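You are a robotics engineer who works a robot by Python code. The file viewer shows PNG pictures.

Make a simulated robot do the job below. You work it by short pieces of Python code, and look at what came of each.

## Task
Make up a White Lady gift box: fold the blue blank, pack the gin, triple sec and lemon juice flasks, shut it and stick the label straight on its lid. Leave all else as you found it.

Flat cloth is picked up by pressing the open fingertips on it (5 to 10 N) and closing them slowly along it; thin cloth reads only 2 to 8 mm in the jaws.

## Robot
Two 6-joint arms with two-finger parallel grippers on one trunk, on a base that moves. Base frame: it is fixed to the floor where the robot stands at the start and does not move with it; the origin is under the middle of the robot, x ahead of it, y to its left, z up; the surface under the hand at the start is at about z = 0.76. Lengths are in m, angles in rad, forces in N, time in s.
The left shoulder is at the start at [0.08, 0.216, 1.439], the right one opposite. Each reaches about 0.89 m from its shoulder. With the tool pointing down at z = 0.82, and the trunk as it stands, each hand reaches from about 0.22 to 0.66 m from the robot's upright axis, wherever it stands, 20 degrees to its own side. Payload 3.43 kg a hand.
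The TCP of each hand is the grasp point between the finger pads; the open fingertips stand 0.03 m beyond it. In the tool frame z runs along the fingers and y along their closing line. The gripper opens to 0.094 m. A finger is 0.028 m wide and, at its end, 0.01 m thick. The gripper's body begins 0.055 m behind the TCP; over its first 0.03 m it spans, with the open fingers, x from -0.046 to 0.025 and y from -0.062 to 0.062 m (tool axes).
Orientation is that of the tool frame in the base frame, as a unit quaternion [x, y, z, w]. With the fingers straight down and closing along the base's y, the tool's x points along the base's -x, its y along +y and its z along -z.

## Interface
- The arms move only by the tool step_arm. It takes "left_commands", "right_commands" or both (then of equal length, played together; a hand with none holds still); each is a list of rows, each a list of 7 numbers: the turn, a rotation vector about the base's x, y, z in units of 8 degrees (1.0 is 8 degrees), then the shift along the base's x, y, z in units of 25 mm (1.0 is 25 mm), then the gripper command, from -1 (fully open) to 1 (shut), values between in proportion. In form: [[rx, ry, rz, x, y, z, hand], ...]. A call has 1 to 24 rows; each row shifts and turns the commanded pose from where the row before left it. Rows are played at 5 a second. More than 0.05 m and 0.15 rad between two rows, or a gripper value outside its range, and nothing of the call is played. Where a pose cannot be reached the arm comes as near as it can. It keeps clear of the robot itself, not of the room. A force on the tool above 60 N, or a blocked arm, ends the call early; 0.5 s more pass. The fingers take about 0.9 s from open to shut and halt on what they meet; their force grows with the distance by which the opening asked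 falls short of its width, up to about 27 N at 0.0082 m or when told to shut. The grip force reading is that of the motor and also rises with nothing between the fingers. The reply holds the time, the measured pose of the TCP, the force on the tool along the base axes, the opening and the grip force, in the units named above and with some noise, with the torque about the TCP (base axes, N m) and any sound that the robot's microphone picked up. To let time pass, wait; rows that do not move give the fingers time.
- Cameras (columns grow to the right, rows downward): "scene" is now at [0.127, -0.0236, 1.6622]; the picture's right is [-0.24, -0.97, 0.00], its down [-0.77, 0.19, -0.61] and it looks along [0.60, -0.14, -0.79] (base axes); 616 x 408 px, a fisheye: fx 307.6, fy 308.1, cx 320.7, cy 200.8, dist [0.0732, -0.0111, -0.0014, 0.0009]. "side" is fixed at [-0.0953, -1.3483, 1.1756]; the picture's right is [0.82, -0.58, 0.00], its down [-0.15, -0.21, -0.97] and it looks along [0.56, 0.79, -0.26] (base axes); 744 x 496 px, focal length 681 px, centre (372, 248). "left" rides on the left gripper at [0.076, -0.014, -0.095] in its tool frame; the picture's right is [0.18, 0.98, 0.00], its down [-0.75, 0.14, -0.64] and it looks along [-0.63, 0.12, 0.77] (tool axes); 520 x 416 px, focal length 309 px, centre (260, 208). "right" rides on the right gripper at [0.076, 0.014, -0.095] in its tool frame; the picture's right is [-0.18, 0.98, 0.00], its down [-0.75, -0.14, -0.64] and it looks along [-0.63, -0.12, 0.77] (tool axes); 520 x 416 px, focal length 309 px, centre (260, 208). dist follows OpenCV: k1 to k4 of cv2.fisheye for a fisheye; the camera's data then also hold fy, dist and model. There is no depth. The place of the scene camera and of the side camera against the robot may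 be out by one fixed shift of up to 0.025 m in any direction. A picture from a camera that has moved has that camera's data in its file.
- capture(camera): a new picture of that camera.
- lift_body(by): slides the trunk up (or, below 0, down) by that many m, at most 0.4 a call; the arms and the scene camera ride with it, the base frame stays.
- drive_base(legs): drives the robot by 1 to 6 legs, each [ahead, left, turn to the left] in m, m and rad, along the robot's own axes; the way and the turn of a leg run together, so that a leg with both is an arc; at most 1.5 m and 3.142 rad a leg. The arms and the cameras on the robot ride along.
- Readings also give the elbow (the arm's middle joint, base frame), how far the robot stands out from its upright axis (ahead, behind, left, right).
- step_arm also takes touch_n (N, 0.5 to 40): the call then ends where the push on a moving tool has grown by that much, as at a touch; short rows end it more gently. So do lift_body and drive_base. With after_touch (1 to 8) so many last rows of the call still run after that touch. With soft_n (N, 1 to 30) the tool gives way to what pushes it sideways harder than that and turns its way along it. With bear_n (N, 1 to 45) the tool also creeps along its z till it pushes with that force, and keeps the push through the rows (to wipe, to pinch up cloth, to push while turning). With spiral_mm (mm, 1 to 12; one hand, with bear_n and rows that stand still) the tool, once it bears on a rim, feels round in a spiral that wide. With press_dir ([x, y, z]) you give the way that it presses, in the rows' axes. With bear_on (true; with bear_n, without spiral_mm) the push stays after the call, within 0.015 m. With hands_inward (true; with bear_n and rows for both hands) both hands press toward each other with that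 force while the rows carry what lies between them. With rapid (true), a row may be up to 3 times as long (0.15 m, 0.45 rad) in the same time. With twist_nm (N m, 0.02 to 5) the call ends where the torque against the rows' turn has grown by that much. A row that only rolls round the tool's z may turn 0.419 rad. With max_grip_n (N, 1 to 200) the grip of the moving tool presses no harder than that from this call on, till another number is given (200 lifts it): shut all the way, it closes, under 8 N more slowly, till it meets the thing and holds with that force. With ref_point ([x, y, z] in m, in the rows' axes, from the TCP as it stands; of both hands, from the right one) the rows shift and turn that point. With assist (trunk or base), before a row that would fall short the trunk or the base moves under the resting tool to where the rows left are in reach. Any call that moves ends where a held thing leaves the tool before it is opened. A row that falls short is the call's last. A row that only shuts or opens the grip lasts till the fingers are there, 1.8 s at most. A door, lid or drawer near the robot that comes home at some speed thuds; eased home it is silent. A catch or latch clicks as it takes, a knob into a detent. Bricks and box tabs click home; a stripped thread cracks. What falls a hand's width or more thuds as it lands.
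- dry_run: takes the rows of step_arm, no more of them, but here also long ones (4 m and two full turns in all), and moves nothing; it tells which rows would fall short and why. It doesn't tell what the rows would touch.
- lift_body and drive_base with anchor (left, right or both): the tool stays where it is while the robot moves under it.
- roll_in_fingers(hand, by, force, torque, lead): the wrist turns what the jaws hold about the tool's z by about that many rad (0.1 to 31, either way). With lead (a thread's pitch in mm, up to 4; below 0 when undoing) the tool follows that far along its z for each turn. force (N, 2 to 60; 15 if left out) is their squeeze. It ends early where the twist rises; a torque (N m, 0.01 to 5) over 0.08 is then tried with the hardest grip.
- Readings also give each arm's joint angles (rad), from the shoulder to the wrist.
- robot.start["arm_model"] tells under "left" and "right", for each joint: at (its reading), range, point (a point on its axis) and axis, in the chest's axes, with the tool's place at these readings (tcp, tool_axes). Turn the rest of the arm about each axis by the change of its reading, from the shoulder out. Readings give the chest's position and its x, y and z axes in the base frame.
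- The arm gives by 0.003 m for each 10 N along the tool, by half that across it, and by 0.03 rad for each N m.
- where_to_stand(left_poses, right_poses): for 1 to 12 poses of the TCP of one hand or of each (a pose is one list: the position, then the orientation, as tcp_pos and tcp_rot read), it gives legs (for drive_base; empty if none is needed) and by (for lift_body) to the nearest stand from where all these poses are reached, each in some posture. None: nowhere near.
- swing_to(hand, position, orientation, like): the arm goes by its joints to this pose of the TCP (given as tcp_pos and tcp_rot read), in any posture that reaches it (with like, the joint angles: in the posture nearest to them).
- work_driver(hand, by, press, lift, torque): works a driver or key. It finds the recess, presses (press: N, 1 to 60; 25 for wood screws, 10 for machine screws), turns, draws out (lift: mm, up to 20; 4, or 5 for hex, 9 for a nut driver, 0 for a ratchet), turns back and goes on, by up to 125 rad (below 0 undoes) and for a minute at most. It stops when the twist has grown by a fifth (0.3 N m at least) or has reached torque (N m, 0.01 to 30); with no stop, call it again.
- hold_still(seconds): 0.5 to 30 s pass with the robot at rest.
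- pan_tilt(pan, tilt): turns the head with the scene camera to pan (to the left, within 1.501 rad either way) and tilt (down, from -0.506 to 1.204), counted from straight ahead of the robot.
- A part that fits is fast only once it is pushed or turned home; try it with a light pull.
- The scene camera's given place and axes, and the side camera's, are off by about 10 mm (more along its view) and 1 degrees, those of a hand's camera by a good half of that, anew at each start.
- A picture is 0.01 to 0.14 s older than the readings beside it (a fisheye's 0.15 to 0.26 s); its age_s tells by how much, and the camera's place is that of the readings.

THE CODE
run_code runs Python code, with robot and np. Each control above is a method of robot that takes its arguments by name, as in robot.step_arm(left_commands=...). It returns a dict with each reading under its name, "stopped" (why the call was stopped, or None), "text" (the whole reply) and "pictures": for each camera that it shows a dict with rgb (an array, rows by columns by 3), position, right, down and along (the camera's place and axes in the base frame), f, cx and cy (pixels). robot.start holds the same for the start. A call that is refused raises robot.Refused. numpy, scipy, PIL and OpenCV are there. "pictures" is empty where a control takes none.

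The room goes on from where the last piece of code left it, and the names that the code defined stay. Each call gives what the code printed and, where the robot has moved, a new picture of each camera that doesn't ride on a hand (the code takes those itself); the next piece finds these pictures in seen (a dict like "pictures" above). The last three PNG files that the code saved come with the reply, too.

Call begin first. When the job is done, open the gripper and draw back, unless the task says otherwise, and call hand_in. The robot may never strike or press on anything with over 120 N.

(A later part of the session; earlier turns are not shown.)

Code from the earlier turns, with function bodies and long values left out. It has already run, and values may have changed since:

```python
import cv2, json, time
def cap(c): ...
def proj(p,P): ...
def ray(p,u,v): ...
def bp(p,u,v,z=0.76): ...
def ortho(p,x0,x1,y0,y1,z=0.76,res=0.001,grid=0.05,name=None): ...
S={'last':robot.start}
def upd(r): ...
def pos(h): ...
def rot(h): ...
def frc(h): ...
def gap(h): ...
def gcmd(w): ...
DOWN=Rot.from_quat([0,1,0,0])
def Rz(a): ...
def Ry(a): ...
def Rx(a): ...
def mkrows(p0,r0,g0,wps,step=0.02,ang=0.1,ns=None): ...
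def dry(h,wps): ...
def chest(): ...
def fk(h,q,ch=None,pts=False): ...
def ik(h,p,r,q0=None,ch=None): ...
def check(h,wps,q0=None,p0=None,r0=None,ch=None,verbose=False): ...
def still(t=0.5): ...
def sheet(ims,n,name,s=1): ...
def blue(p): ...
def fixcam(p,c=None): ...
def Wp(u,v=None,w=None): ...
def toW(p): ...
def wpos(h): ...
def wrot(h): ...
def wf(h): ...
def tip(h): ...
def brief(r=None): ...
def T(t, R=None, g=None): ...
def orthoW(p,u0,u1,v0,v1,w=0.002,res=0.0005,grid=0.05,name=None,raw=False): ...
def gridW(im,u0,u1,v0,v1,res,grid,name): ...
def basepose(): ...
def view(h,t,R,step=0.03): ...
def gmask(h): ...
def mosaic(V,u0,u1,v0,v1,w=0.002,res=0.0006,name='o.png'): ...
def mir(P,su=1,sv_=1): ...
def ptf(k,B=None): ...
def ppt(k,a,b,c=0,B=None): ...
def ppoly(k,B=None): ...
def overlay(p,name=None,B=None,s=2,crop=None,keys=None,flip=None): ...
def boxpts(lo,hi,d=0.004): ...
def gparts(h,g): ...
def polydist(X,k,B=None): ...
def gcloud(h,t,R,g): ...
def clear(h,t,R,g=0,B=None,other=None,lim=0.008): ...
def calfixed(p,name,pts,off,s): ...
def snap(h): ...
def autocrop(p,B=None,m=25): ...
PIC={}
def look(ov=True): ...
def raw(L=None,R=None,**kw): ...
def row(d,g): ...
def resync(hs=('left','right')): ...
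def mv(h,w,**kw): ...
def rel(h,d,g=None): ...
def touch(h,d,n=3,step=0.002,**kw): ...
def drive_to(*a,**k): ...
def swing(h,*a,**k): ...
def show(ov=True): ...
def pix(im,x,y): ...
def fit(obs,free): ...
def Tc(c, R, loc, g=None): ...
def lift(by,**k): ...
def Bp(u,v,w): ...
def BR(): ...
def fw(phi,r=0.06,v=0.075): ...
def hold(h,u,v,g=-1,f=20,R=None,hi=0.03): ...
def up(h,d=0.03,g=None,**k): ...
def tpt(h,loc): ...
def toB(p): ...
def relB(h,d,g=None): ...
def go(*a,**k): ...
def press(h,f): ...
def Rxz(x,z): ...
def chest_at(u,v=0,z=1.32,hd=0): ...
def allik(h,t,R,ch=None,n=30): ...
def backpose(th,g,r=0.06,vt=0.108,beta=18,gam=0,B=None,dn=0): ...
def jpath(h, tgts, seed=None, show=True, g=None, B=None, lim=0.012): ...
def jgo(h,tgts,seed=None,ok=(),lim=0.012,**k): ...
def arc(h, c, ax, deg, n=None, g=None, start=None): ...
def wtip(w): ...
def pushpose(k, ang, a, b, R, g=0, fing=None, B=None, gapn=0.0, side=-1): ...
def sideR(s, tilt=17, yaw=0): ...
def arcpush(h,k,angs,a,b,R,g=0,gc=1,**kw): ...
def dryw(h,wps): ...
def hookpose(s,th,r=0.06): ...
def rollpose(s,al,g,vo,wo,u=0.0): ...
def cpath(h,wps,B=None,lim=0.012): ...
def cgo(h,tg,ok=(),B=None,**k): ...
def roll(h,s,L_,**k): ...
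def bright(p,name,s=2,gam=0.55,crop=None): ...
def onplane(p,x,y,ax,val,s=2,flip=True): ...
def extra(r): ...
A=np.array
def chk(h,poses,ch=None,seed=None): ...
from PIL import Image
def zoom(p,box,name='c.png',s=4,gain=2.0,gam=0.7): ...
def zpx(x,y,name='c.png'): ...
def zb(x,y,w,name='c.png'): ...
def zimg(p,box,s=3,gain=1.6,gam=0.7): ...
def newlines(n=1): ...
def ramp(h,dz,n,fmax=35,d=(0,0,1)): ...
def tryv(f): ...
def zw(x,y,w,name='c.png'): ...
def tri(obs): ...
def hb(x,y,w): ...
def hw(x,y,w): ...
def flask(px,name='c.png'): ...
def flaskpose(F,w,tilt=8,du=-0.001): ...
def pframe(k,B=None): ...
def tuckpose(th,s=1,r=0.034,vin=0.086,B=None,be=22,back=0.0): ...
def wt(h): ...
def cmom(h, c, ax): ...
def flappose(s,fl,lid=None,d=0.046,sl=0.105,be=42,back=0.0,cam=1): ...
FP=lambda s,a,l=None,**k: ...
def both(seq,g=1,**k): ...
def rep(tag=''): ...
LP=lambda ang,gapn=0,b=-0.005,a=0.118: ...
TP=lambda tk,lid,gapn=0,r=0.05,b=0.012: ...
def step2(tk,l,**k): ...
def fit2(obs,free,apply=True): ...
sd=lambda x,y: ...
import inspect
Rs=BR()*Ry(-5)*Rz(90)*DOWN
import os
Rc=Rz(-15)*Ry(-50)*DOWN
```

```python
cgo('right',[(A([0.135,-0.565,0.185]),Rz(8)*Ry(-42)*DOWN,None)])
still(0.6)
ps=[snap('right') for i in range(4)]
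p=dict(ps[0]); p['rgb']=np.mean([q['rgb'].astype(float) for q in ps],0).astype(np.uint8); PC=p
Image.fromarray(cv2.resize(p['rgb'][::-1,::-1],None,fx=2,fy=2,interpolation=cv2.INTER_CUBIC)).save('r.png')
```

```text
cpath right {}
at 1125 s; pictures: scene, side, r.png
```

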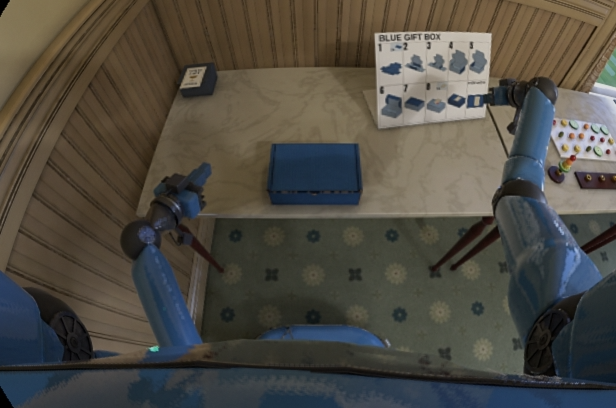

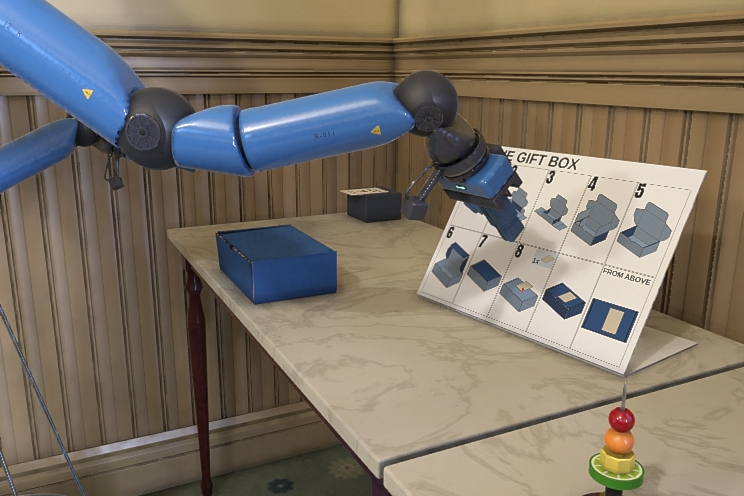

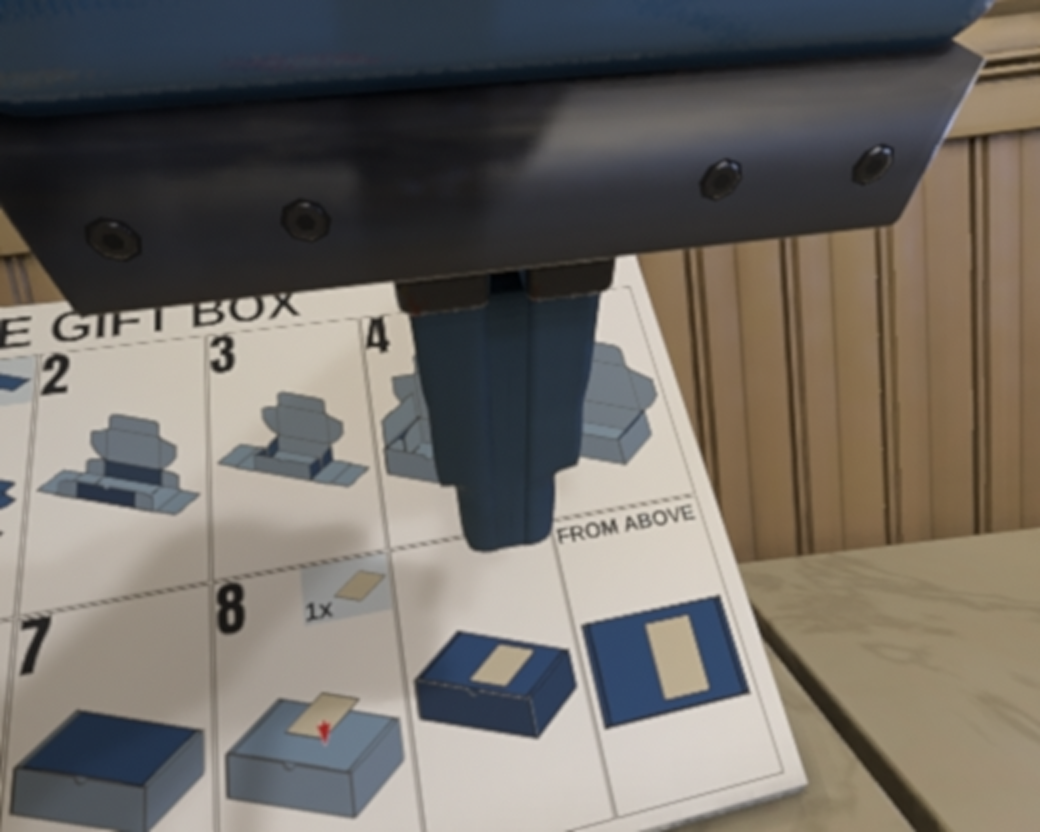

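```python
im=PC['rgb'][::-1,::-1]
src=np.float32([[582.5,624.5],[720,594.5],[749,695],[605.5,728.5]])/2-0.25
Wd,Hd=245*3,157*3
dst=np.float32([[0,0],[Wd,0],[Wd,Hd],[0,Hd]])+60
H=cv2.getPerspectiveTransform(src,dst)
out=cv2.warpPerspective(np.ascontiguousarray(im),H,(Wd+120,Hd+120),flags=cv2.INTER_CUBIC)
Image.fromarray(out).save('c.png')
g=out.astype(float)[...,0]
def edges(pr):
    d=np.convolve(np.gradient(pr),np.ones(5)/5,'same'); from scipy.signal import find_peaks
    pk=find_peaks(np.abs(d),height=2.5,distance=12)[0]; return [(round((k-60)/3,1),round(d[k],1)) for k in pk]
for y in (180,300,420): print('row',y,edges(g[y-20:y+20].mean(0)))
for x in (420,480,540): print('col',x,edges(g[:,x-15:x+15].mean(1)))
zoom(PC,(195,300,300,380),'e.png',s=9,gain=1.2,gam=0.8)
```

```text
row 180 [(np.float64(-12.7), np.float64(3.2)), (np.float64(-2.7), np.float64(-7.3)), (np.float64(104.7), np.float64(5.7)), (np.float64(181.0), np.float64(-6.1)), (np.float64(245.0), np.float64(7.7))]
row 300 [(np.float64(-12.3), np.float64(3.3)), (np.float64(-2.3), np.float64(-7.5)), (np.float64(105.3), np.float64(5.7)), (np.float64(181.7), np.float64(-6.0)), (np.float64(246.0), np.float64(7.7))]
row 420 [(np.float64(-12.0), np.float64(3.2)), (np.float64(-2.0), np.float64(-7.5)), (np.float64(105.7), np.float64(5.8)), (np.float64(182.0), np.float64(-6.1)), (np.float64(247.0), np.float64(7.8))]
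col 420 [(np.float64(-1.3), np.float64(-8.1)), (np.float64(20.3), np.float64(6.7)), (np.float64(135.3), np.float64(-6.9)), (np.float64(155.0), np.float64(9.6))]
col 480 [(np.float64(-1.0), np.float64(-8.7)), (np.float64(18.7), np.float64(6.4)), (np.float64(135.3), np.float64(-7.4)), (np.float64(155.7), np.float64(9.6))]
col 540 [(np.float64(-0.7), np.float64(-8.9)), (np.float64(19.3), np.float64(6.9)), (np.float64(135.7), np.float64(-7.3)), (np.float64(154.7), np.float64(9.3))]
at 1125 s; pictures: c.png, e.png
```

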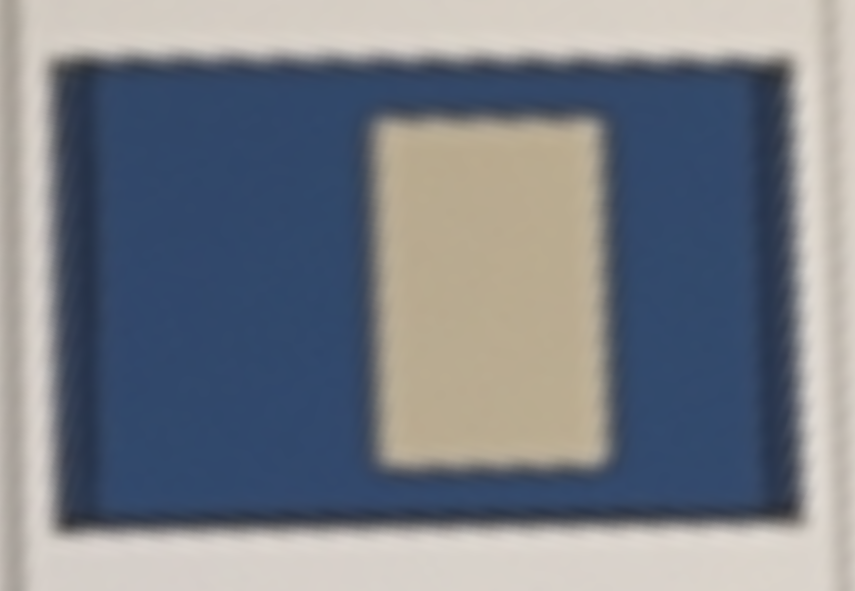

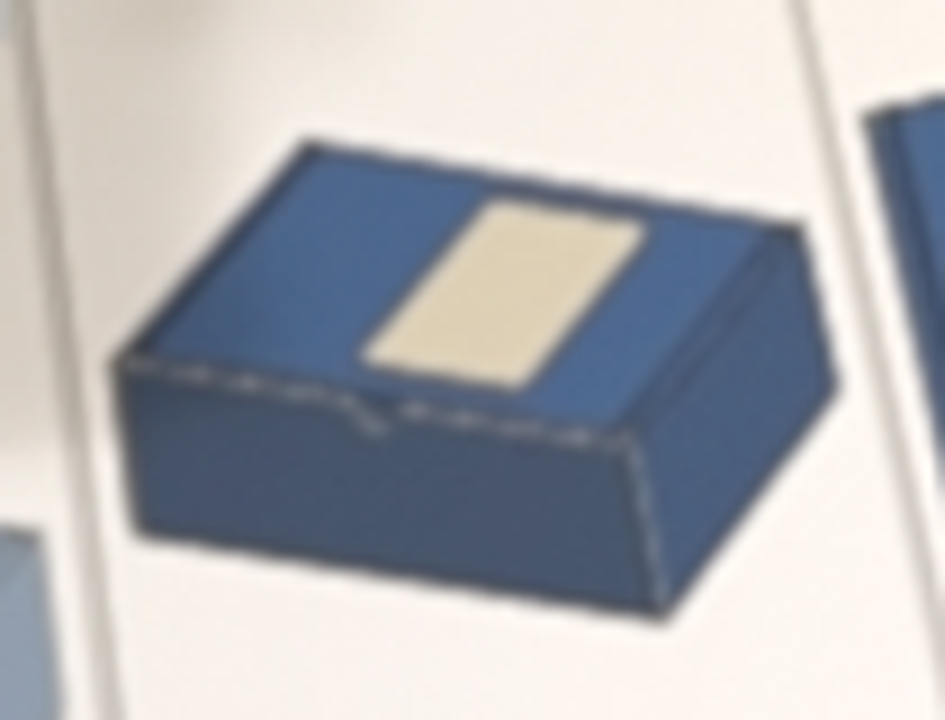

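```python
cgo('right',[(A([0.03,-0.50,0.24]),Rz(0)*Ry(-48)*DOWN,None),(A([-0.055,-0.36,0.28]),Rz(-15)*Ry(-50)*DOWN,None)])
print(S['last']['stands out'],S['last']['chest position'],basepose())
def RL(tilt,yaw=0,roll=0): return Rz(yaw)*Ry(tilt)*Rx(roll)*Rxz([0,-1,0],[1,0,0])
print(RL(5).as_matrix().round(3))
for st in [(-0.628,-0.064,1.31),(-0.5,-0.02,1.31),(-0.5,0.0,1.21),(-0.42,0.02,1.31),(-0.42,0.02,1.21),(-0.42,0.02,1.11)]:
    print(st); chk('left',[(A([0.20,0.38,0.10]),RL(5)),(A([0.33,0.38,0.07]),RL(3))],chest_at(*st))
for st in [(-0.628,-0.064,1.31),(-0.628,-0.064,1.21),(-0.72,-0.064,1.21),(-0.72,-0.15,1.21)]:
    print(st); chk('left',[(A([-0.08,-0.086,0.092]),RL(6))],chest_at(*st))
```

```text
cpath right {}
[0.581, 0.403, 0.37, 0.327] [-0.1004, -0.1226, 1.3106] (np.float64(-0.6280241345403735), np.float64(-0.0637798278048383), np.float64(0.011858395959157164))
[[ 0.    -0.087  0.996]
 [-1.     0.     0.   ]
 [ 0.    -0.996 -0.087]]
(-0.628, -0.064, 1.31)
[0.2  0.38 0.1 ] [ 0.41  0.83  0.    0.22  2.33 -0.53 -0.89] 0.0204 wrist v 0.380
[0.33 0.38 0.07] [ 0.31  0.91  0.    0.22  2.33 -0.27 -0.85] 0.1300 wrist v 0.380
(-0.5, -0.02, 1.31)
[0.2  0.38 0.1 ] [ 0.45  0.23  0.    1.18  1.69 -0.45 -0.18] 0.0000 wrist v 0.380
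[0.33 0.38 0.07] [ 0.33  0.78  0.    0.22  2.52 -0.53 -1.06] 0.0305 wrist v 0.380
(-0.5, 0.0, 1.21)
[0.2  0.38 0.1 ] [ 0.4   0.18  0.    1.57  1.   -0.48  0.59] 0.0000 wrist v 0.380
[0.33 0.38 0.07] [ 0.31  0.6   0.    0.81  1.9  -0.33 -0.37] 0.0000 wrist v 0.380
(-0.42, 0.02, 1.31)
[0.2  0.38 0.1 ] [ 0.44 -0.03  0.    1.51  1.56 -0.44 -0.03] 0.0000 wrist v 0.380
[0.33 0.38 0.07] [ 0.32  0.4   0.    0.8   2.32 -0.44 -0.82] 0.0000 wrist v 0.380
(-0.42, 0.02, 1.21)
[0.2  0.38 0.1 ] [ 0.44 -0.05  0.    1.84  0.98 -0.54  0.62] 0.0000 wrist v 0.380
[0.33 0.38 0.07] [ 0.32  0.29  0.    1.29  1.36 -0.33  0.21] 0.0000 wrist v 0.380
(-0.42, 0.02, 1.11)
[0.2  0.38 0.1 ] [ 0.44  0.03  0.    2.08  0.67 -0.76  1.01] 0.0000 wrist v 0.380
[0.33 0.38 0.07] [ 0.32  0.31  0.    1.58  0.73 -0.49  0.89] 0.0000 wrist v 0.380
(-0.628, -0.064, 1.31)
[-0.08  -0.086  0.092] [-0.79 -0.04  0.    1.51  1.61  0.79  0.04] 0.0000 wrist v -0.086
(-0.628, -0.064, 1.21)
[-0.08  -0.086  0.092] [-0.79 -0.06  0.    1.84  1.91  0.85 -0.38] 0.0000 wrist v -0.086
(-0.72, -0.064, 1.21)
[-0.08  -0.086  0.092] [-0.63  0.13  0.    1.62  1.97  0.69 -0.43] 0.0000 wrist v -0.086
(-0.72, -0.15, 1.21)
[-0.08  -0.086  0.092] [-0.43  0.01  0.    1.76  2.17  0.53 -0.62] 0.0000 wrist v -0.086
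at 1128 s; pictures: scene, side
```

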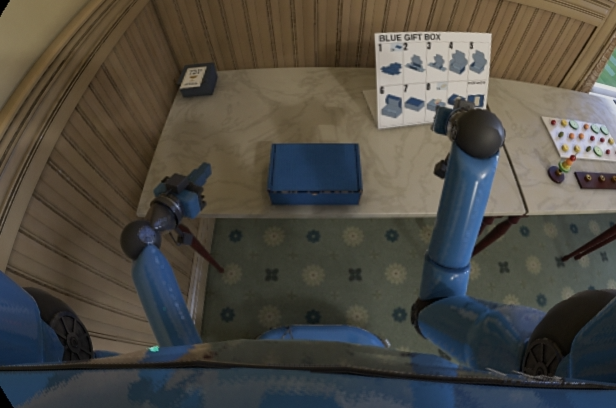

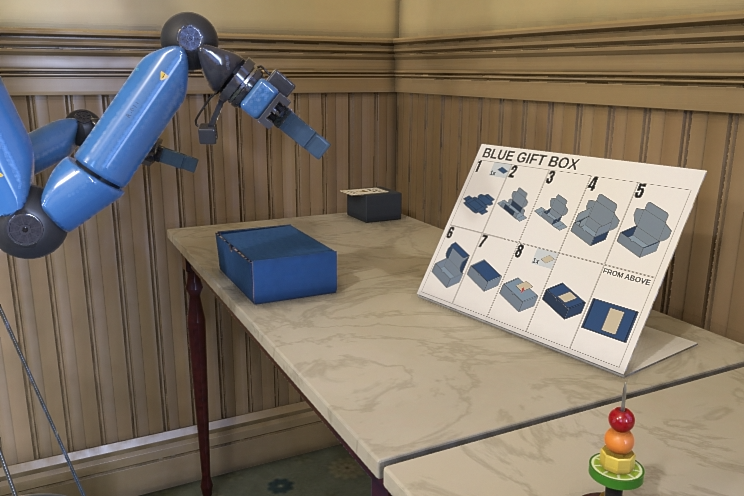

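```python
for st in [(-0.42,0.02,1.25),(-0.42,0.02,1.21),(-0.42,0.02,1.16)]:
    ch=chest_at(*st); q=None
    for t,R in [(A([0.15,0.38,0.15]),RL(20)),(A([0.27,0.38,0.075]),RL(3)),(A([0.33,0.38,0.07]),RL(3)),(A([0.30,0.38,0.13]),RL(3))]:
        p,r,_=T(t,R); q,e=ik('left',p,r,q,ch)
        P=fk('left',q,ch,pts=True) if 'ch' in inspect.signature(fk).parameters else None
        print(st,t,q.round(2),round(e,4),[toW(P[i]).round(3) for i in (3,5)])
```

```text
(-0.42, 0.02, 1.25) [0.15 0.38 0.15] [ 0.49 -0.09  0.    2.11  0.59 -0.93  1.01] 0.0 [array([-0.337,  0.237,  0.126]), array([-0.071,  0.38 ,  0.23 ])]
(-0.42, 0.02, 1.25) [0.27  0.38  0.075] [ 0.37  0.14  0.    1.4   1.52 -0.37  0.03] 0.0 [array([-0.26 ,  0.267,  0.136]), array([0.035, 0.38 , 0.087])]
(-0.42, 0.02, 1.25) [0.33 0.38 0.07] [ 0.32  0.32  0.    1.13  1.77 -0.33 -0.22] 0.0 [array([-0.2  ,  0.282,  0.157]), array([0.095, 0.38 , 0.082])]
(-0.42, 0.02, 1.25) [0.3  0.38 0.13] [ 0.34  0.21  0.    1.48  1.13 -0.38  0.45] 0.0 [array([-0.236,  0.273,  0.143]), array([0.065, 0.38 , 0.142])]
(-0.42, 0.02, 1.21) [0.15 0.38 0.15] [ 0.49 -0.05  0.    2.2   0.54 -1.04  1.1 ] 0.0 [array([-0.322,  0.245,  0.086]), array([-0.071,  0.38 ,  0.23 ])]
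(-0.42, 0.02, 1.21) [0.27  0.38  0.075] [ 0.37  0.13  0.    1.53  1.21 -0.39  0.37] 0.0 [array([-0.263,  0.265,  0.095]), array([0.035, 0.38 , 0.087])]
(-0.42, 0.02, 1.21) [0.33 0.38 0.07] [ 0.32  0.29  0.    1.29  1.36 -0.33  0.21] 0.0 [array([-0.207,  0.28 ,  0.114]), array([0.095, 0.38 , 0.082])]
(-0.42, 0.02, 1.21) [0.3  0.38 0.13] [ 0.34  0.21  0.    1.59  0.89 -0.45  0.71] 0.0 [array([-0.234,  0.274,  0.104]), array([0.065, 0.38 , 0.142])]
(-0.42, 0.02, 1.16) [0.15 0.38 0.15] [ 0.49  0.03  0.    2.29  0.5  -1.19  1.19] 0.0 [array([-0.297,  0.259,  0.039]), array([-0.071,  0.38 ,  0.23 ])]
(-0.42, 0.02, 1.16) [0.27  0.38  0.075] [ 0.37  0.13  0.    1.68  0.91 -0.47  0.69] 0.0 [array([-0.261,  0.266,  0.046]), array([0.035, 0.38 , 0.087])]
(-0.42, 0.02, 1.16) [0.33 0.38 0.07] [ 0.32  0.29  0.    1.45  0.97 -0.39  0.62] 0.0 [array([-0.208,  0.28 ,  0.064]), array([0.095, 0.38 , 0.082])]
(-0.42, 0.02, 1.16) [0.3  0.38 0.13] [ 0.34  0.24  0.    1.72  0.69 -0.55  0.94] 0.0 [array([-0.225,  0.277,  0.057]), array([0.065, 0.38 , 0.142])]
at 1128 s; pictures: none, as the robot has not moved
```

```python
cgo('left',[(A([-0.10,0.20,0.27]),Rz(0)*Ry(-50)*DOWN,None)])
drive_to(-0.42,0.02,0)
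lift(1.25-S['last']['chest position'][2])
print(tip('left'),tip('right'),S['last']['chest position'])
views=[(A([0.33,0.35,0.15]),Ry(-12)*DOWN),(A([0.36,0.35,0.13]),Ry(-5)*DOWN),(A([0.36,0.30,0.13]),Rz(25)*Ry(-10)*DOWN)]
chk('left',views)
```

```text
cpath left {}
base [-0.417  0.013  0.069] None
chest [0.1175, -0.075, 1.25] None
[0.1099 0.2819 0.2086] [ 0.154  -0.2783  0.2205] [0.1175, -0.075, 1.25]
[0.33 0.35 0.15] [ 0.19  0.96  0.    0.95  0.04 -1.7  -0.18] 0.0000 wrist v 0.350
[0.36 0.35 0.13] [ 0.18  1.28  0.    0.22  0.02 -1.38 -0.18] 0.0104 wrist v 0.350
[0.36 0.3  0.13] [ 0.08  1.36  0.    0.03 -0.06 -1.25  0.37] 0.0048 wrist v 0.283
at 1134 s; pictures: scene, side
```

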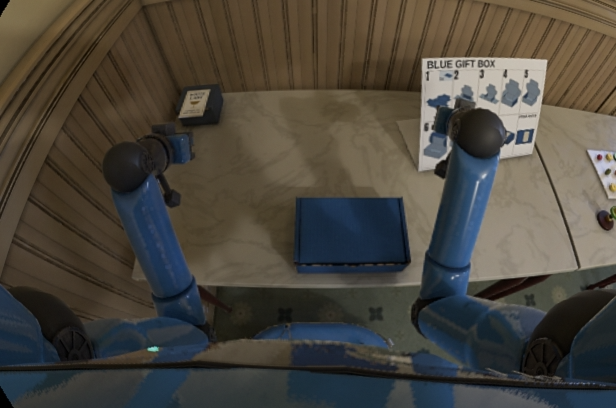

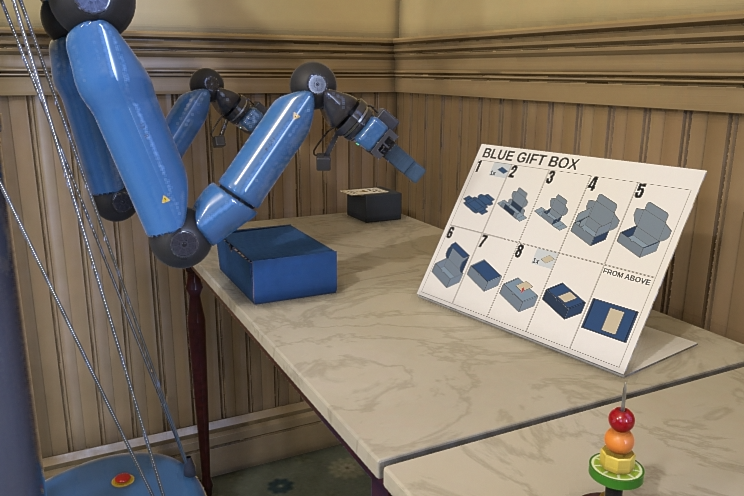

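```python
views=[(A([0.37,0.365,0.135]),Ry(-22)*DOWN),(A([0.31,0.36,0.115]),Rz(15)*Ry(-55)*DOWN)]
chk('left',views)
cgo('left',[(A([0.25,0.34,0.20]),Ry(-30)*DOWN,-1),(*views[0],-1)]); still(0.5)
def snapn(h,n=3):
    ps=[snap(h) for i in range(n)]; p=dict(ps[-1]); p['rgb']=np.mean([q['rgb'].astype(float) for q in ps],0).astype(np.uint8); return p
LV1=snapn('left')
cgo('left',[(*views[1],-1)]); still(0.5)
LV2=snapn('left')
for p,n in((LV1,'l.png'),(LV2,'l2.png')): Image.fromarray(cv2.resize(p['rgb'][::-1,::-1],None,fx=2,fy=2,interpolation=cv2.INTER_CUBIC)).save(n)
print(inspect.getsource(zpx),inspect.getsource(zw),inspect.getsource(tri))
```

```text
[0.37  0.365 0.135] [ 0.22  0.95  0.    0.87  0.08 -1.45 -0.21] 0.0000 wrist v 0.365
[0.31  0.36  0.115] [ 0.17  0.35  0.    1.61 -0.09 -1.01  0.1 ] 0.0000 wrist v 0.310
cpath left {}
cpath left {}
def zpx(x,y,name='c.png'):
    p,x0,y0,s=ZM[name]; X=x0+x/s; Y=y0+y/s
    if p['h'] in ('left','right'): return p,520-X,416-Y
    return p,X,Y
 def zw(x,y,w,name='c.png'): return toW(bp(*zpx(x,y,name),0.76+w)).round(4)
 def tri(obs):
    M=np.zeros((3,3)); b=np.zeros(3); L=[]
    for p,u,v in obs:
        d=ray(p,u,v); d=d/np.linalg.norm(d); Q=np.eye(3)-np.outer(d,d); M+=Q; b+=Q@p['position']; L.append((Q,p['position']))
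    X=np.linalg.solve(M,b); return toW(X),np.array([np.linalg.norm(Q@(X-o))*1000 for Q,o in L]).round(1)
at 1140 s; pictures: scene, side, l.png, l2.png
```

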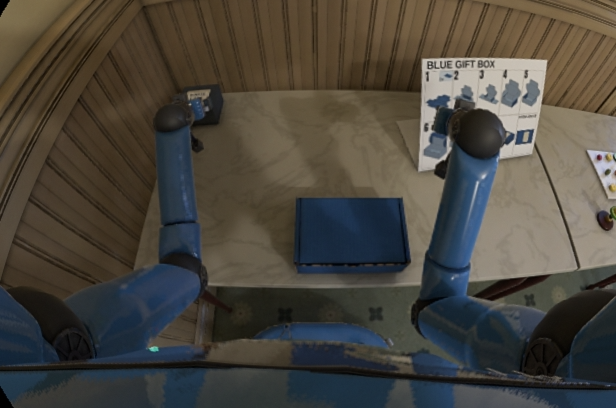

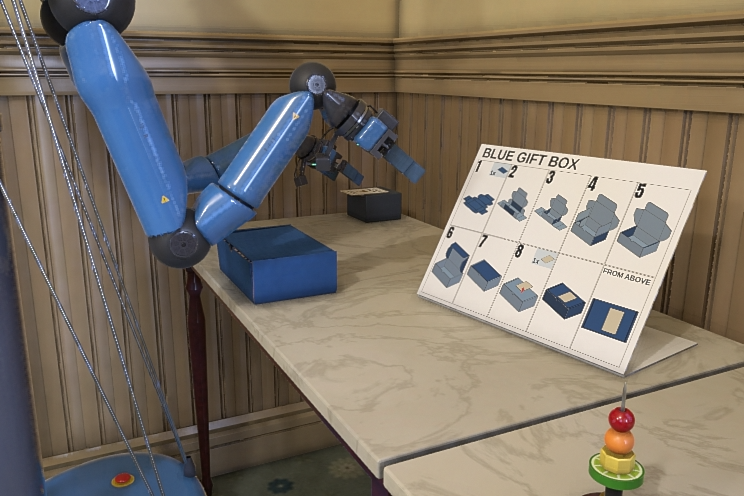

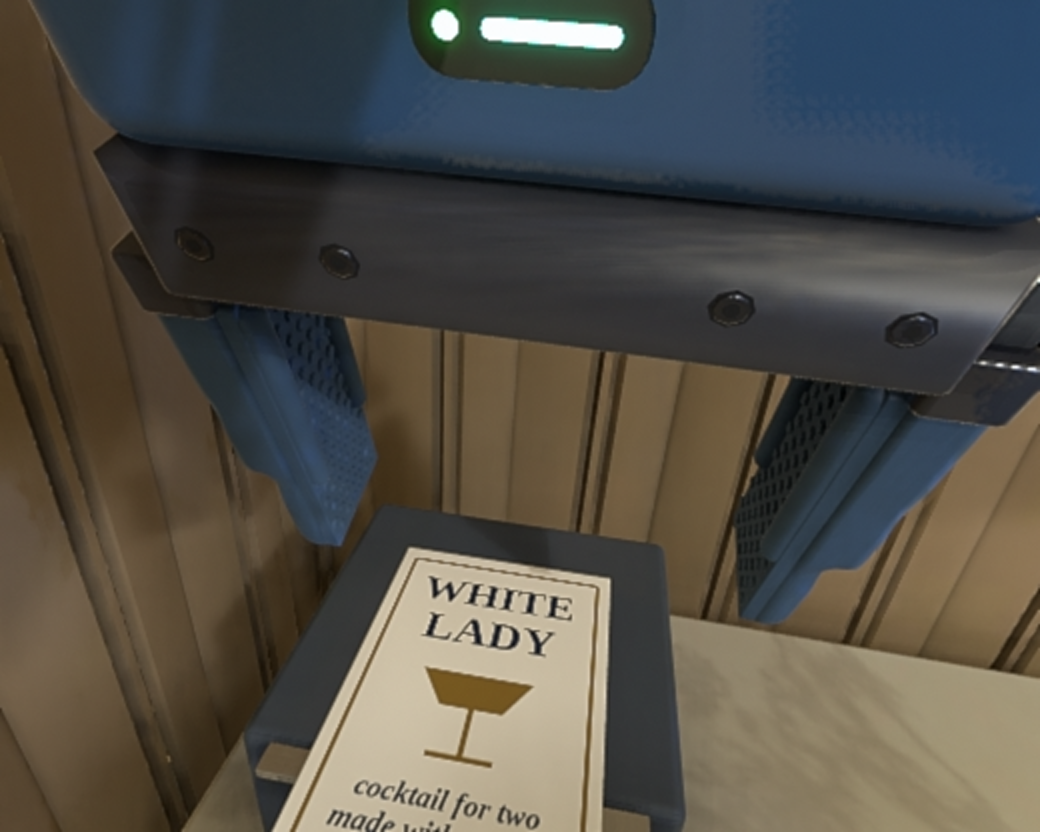

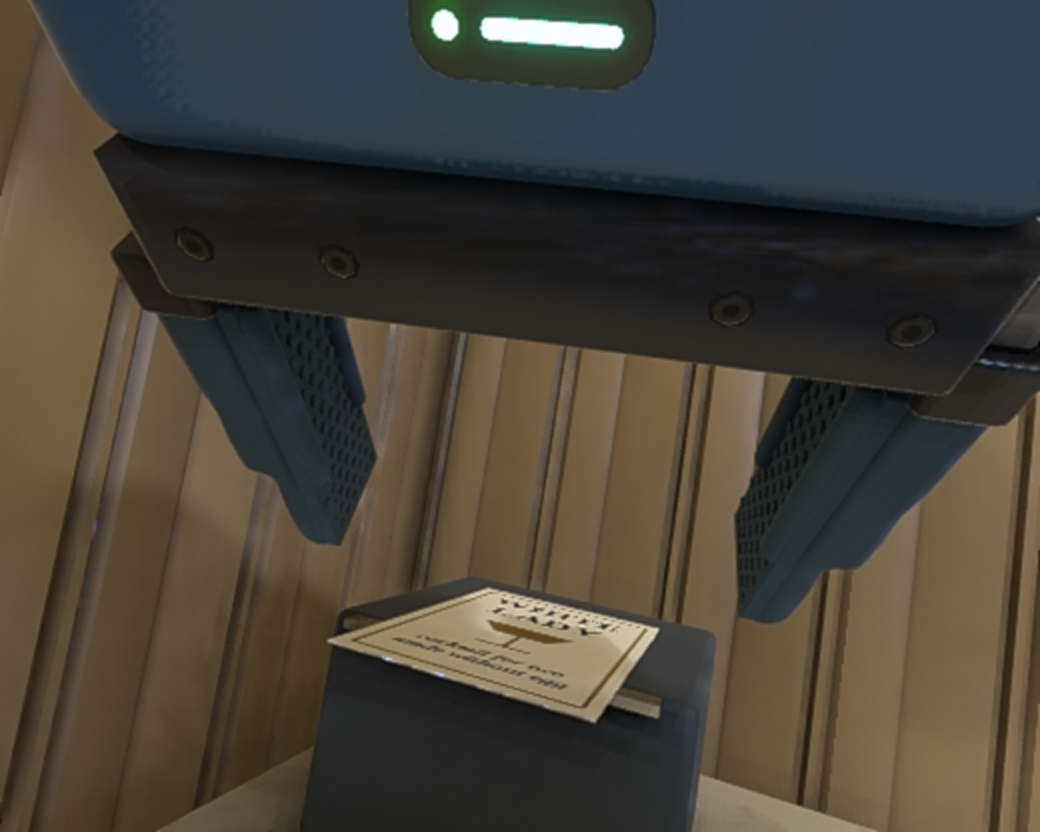

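```python
cgo('left',[(A([0.32,0.36,0.125]),Ry(-25)*DOWN,-1)]); still(0.5)
LV3=snapn('left')
Image.fromarray(cv2.resize(LV3['rgb'][::-1,::-1],None,fx=2,fy=2,interpolation=cv2.INTER_CUBIC)).save('l.png')
def o2(p,x,y): return (p,520-x/2,416-y/2)
print('far L',tri([o2(LV1,408,547),o2(LV2,487,587)]))
print('far R',tri([o2(LV1,610,578),o2(LV2,659,627)]))
```

```text
cpath left {}
far L (array([0.4183, 0.4178, 0.0762]), array([0.2, 0.2]))
far R (array([0.4197, 0.3432, 0.0769]), array([0.1, 0.1]))
at 1142 s; pictures: scene, side, l.png
```

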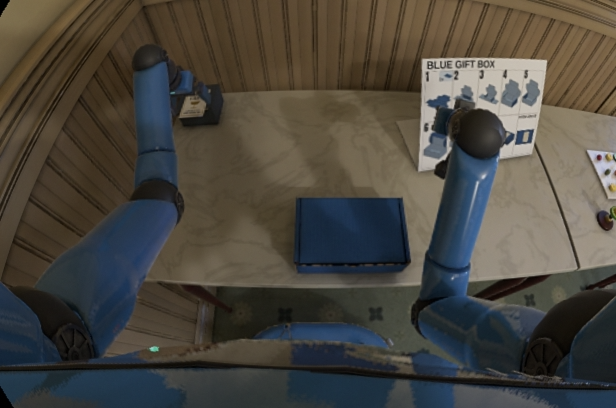

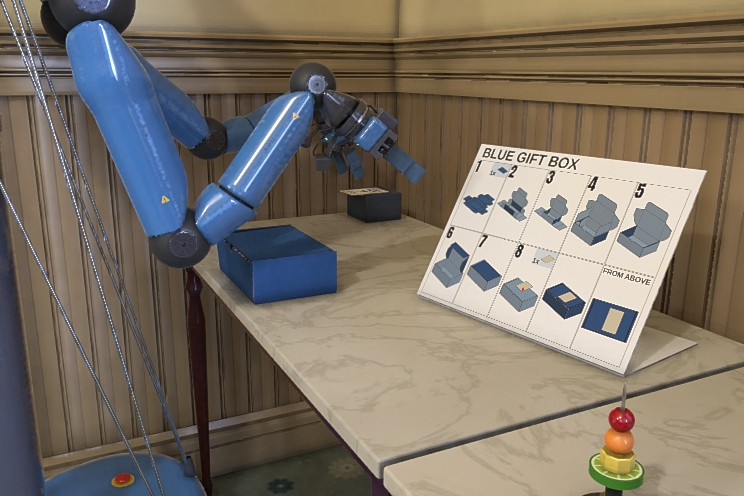

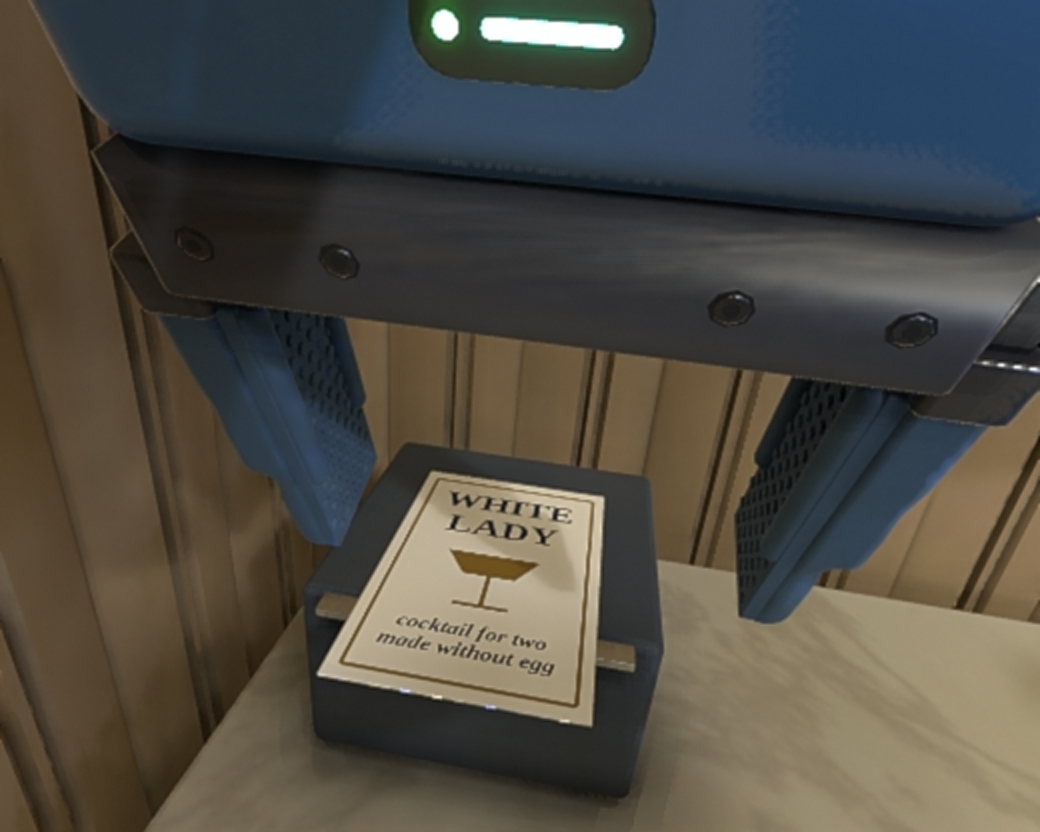

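```python
LC={}
LC['fL']=tri([o2(LV1,408,547),o2(LV2,487,587),o2(LV3,432,470.5)])
LC['fR']=tri([o2(LV1,610,578),o2(LV2,659,627),o2(LV3,604.5,495.5)])
LC['nL']=tri([o2(LV2,327,642),o2(LV3,317,674)])
LC['nR']=tri([o2(LV2,596,721),o2(LV3,593,725)])
for k,x in LC.items(): print(k,x)
print('strip R front bottom',tri([o2(LV2,660,717),o2(LV3,634,671)]),'strip R back top',tri([o2(LV2,661,697),o2(LV3,634,646),o2(LV1,649,816)]))
print('strip L',tri([o2(LV1,256,776),o2(LV3,316,614)]))
print('block front R bottom',toW(bp(*o2(LV3,628,798),0.76)),'front L bottom',toW(bp(*o2(LV3,314,737),0.76)))
for k,(x,y) in dict(fL=(432,470.5),fR=(604.5,495.5),nL=(317,674),nR=(593,725)).items(): print(k,toW(bp(*o2(LV3,x,y),0.76+0.0755)).round(4))
```

```text
fL (array([0.4179, 0.4176, 0.0761]), array([0.4, 0.2, 0.5]))
fR (array([0.4193, 0.3433, 0.0767]), array([0.3, 0.3, 0.5]))
nL (array([0.3071, 0.4149, 0.0753]), array([0.1, 0.1]))
nR (array([0.3086, 0.3403, 0.0762]), array([0.3, 0.3]))
strip R front bottom (array([0.332 , 0.3293, 0.0731]), array([0.6, 0.6])) strip R back top (array([0.34  , 0.33  , 0.0755]), array([0.3, 0.7, 0.5]))
strip L (array([0.3322, 0.4281, 0.0702]), array([0.2, 0.2]))
block front R bottom [0.3439 0.3204 0.    ] front L bottom [0.3404 0.4376 0.    ]
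fL [0.4178 0.4176 0.0755]
fR [0.4204 0.3434 0.0755]
nL [0.3068 0.4149 0.0755]
nR [0.309  0.3405 0.0755]
at 1142 s; pictures: none, as the robot has not moved
```

```python
cgo('left',[(A([0.20,0.35,0.18]),Ry(-40)*DOWN,gcmd(0.026))])
jgo('left',[(A([0.20,0.37,0.15]),RL(20,1.4),None)],quiet=True)
chk('left',[(A([0.24,0.376,0.09]),RL(8,1.4)),(A([0.27,0.3767,0.077]),RL(2,1.4))])
cgo('left',[(A([0.24,0.376,0.09]),RL(8,1.4),None),(A([0.275,0.3768,0.078]),RL(2,1.4),None)],step=0.012,ang=0.04,hold=2)
print(tip('left'),gap('left'),wf('left'),(wrot('left')*RL(2,1.4).inv()).as_rotvec(degrees=True))
LV4=snapn('left')
Image.fromarray(np.rot90(cv2.resize(LV4['rgb'],None,fx=2,fy=2,interpolation=cv2.INTER_CUBIC),-1)).save('l.png')
```

```text
cpath left {}
jpath left 13 q [ 0.4   0.01  0.    2.    0.47 -0.87  1.12] {}
[0.24  0.376 0.09 ] [ 0.39  0.04  0.    1.62  1.   -0.43  0.56] 0.0000 wrist v 0.370
[0.27  0.377 0.077] [ 0.36  0.13  0.    1.4   1.58 -0.34 -0.03] 0.0000 wrist v 0.371
cpath left {}
[0.277  0.3767 0.0776] 0.0258 [ 0.0568 -1.0034 -0.6   ] [ 0.0784  0.1888 -0.1329]
at 1150 s; pictures: scene, side, l.png
```

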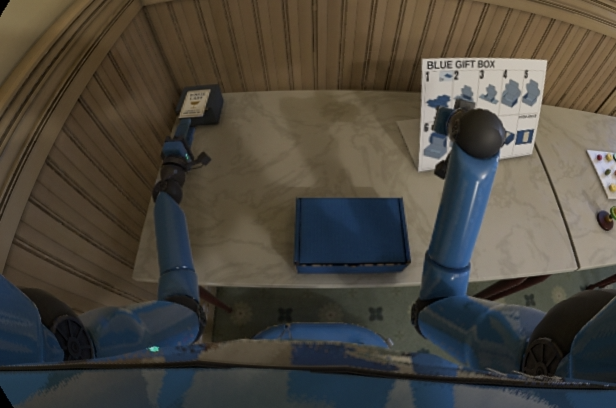

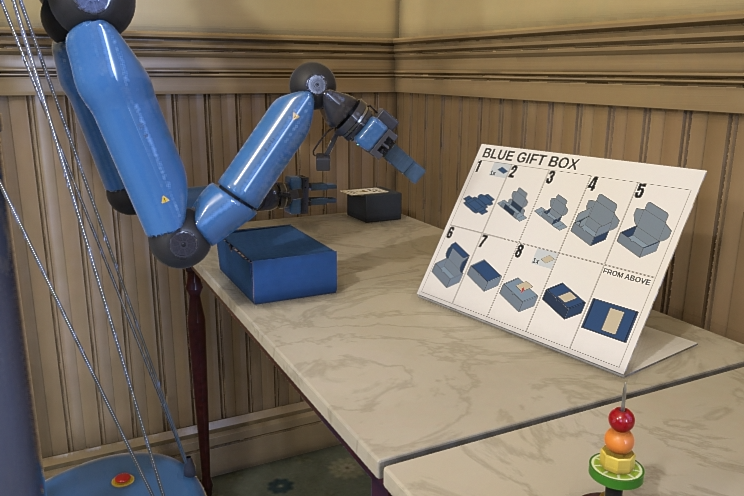

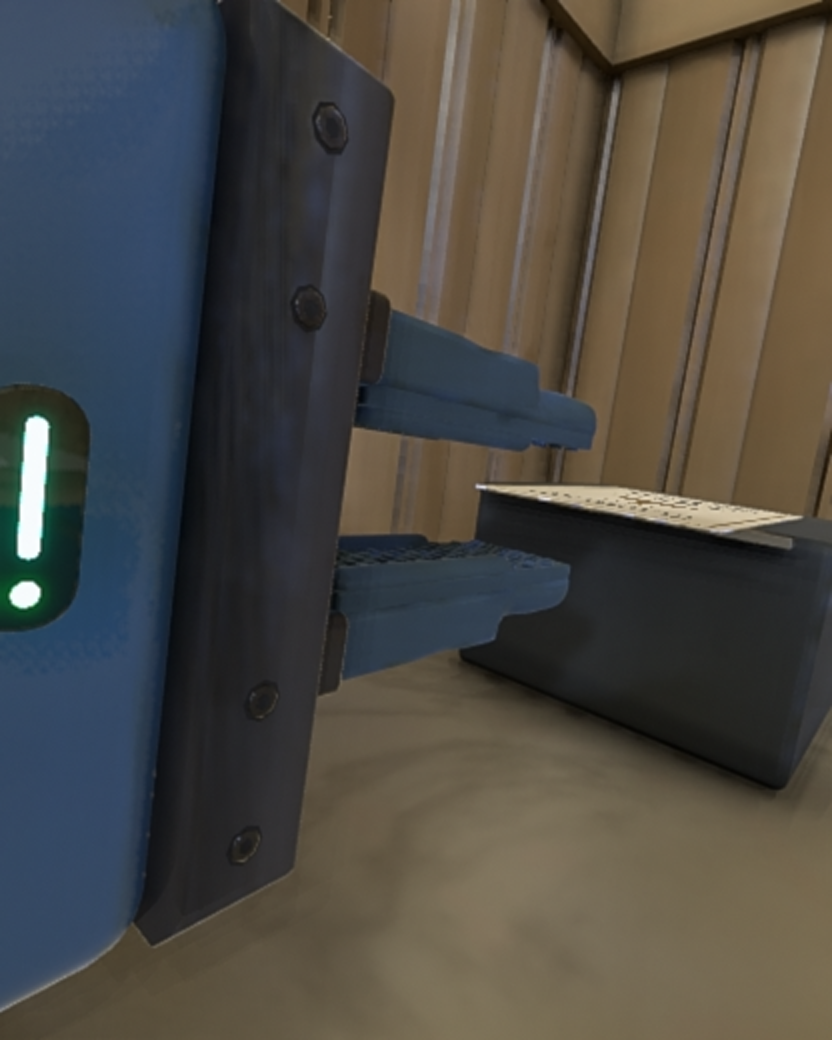

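```python
def o3(p,X,Y): return (p,Y/2,416-X/2)
print('nL',tri([o2(LV2,327,642),o2(LV3,317,674),o3(LV4,476,485)]))
print('nR',tri([o2(LV2,596,721),o2(LV3,593,725),o3(LV4,718,532)]))
print('fR',tri([o2(LV1,610,578),o2(LV3,604.5,495.5),o3(LV4,803,517)]))
print('fL',tri([o2(LV1,408,547),o2(LV3,432,470.5),o3(LV4,612,485)]))
cgo('left',[(A([0.3215,0.3779,0.076]),RL(1,1.4),None)],step=0.006,ang=0.03,hold=3)
print(tip('left'),gap('left'),wf('left'),(wrot('left')*RL(1,1.4).inv()).as_rotvec(degrees=True),A(S['last']['left_joint angles']).round(2))
def lshot(n='l.png',s=2,crop=None):
    p=snapn('left'); im=np.rot90(cv2.resize(p['rgb'],None,fx=s,fy=s,interpolation=cv2.INTER_CUBIC),-1)
    Image.fromarray(im).save(n); return p
LV5=lshot()
```

```text
nL (array([0.3071, 0.4148, 0.0753]), array([0. , 0.2, 0.2]))
nR (array([0.309 , 0.3405, 0.0757]), array([0.7, 0.1, 0.6]))
fR (array([0.4218, 0.3429, 0.075 ]), array([0.3, 0.6, 0.8]))
fL (array([0.4185, 0.418 , 0.0755]), array([0.5, 0.4, 0.5]))
cpath left {}
[0.3236 0.3781 0.0768] 0.0258 [ 0.7693 -0.385  -0.1   ] [ 0.034   0.1515 -0.1318] [ 0.32  0.28  0.    1.19  1.83 -0.31 -0.28]
at 1153 s; pictures: scene, side, l.png
```

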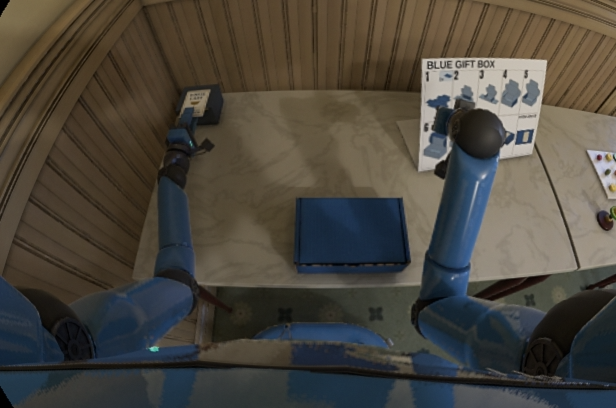

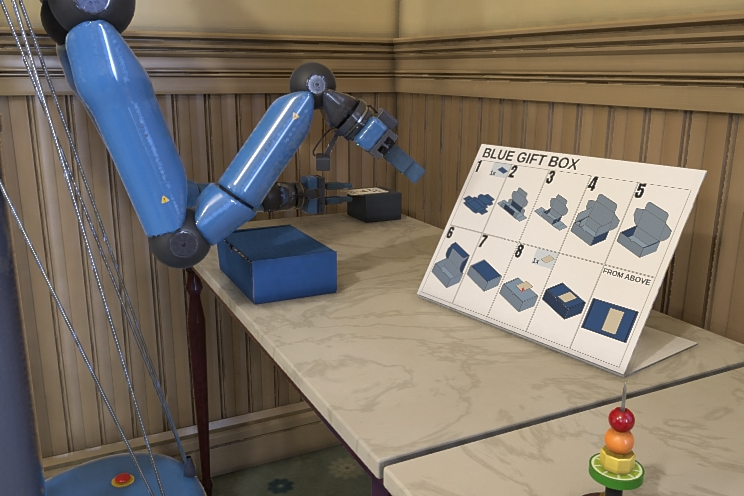

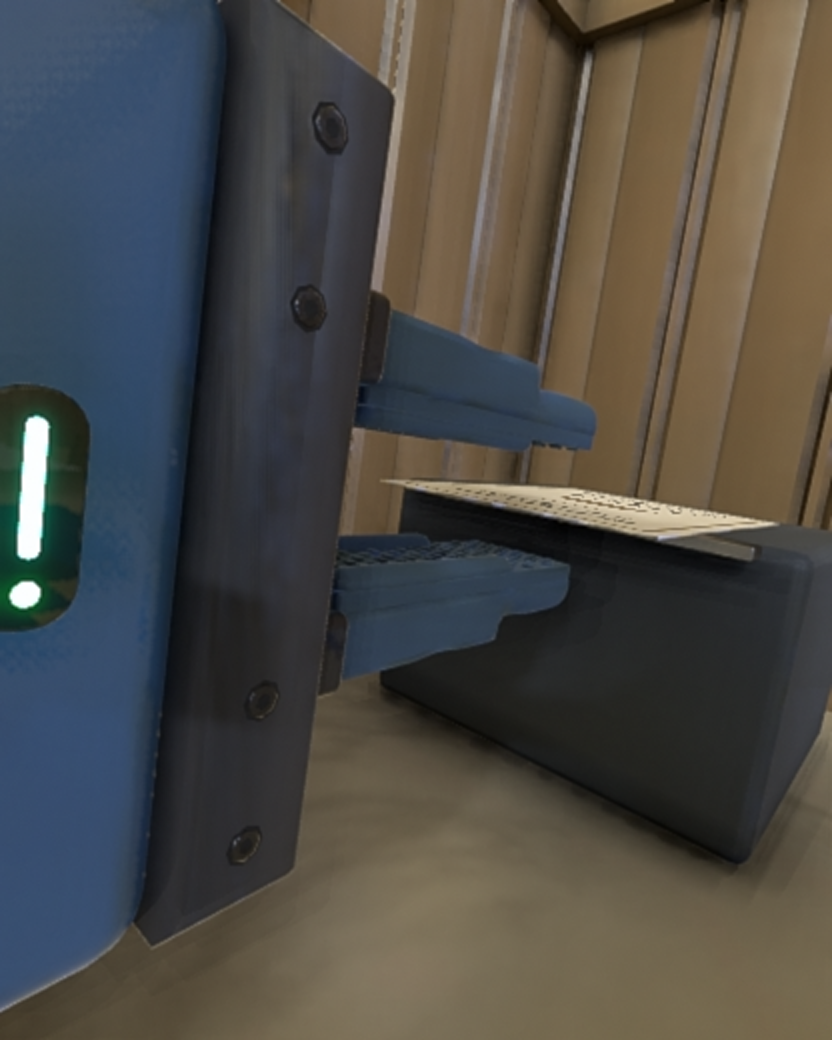

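```python
mv('left',T(A([0.3235,0.3779,0.0755]),RL(1,1.4)),step=0.003,hold=2,quiet=True); print(tip('left'))
for gw in (0.016,0.008,0.003):
    mv('left',rel('left',[0,0,0],gcmd(gw)),hold=3,quiet=True); print(gw,gap('left'),wf('left').round(1),S['last']['left_finger_force'])
LV6=lshot('l2.png')
mv('left',rel('left',[0,0,0],1),hold=5,quiet=True); print(gap('left'),wf('left').round(1),wt('left').round(2),S['last']['left_finger_force'],tip('left'))
LV7=lshot()
```

```text
[0.324  0.3768 0.0759]
0.016 0.0158 [ 0.6 -0.2 -0.7] 0.1
0.008 0.0078 [ 0.1 -0.1  0.1] 0.1
0.003 0.0031 [0.7 0.9 0. ] 0.0
0.0001 [-0.5  0.2  0.5] [-0.   -0.05  0.  ] 25.1 [0.324  0.377  0.0759]
at 1160 s; pictures: scene, side, l2.png, l.png
```

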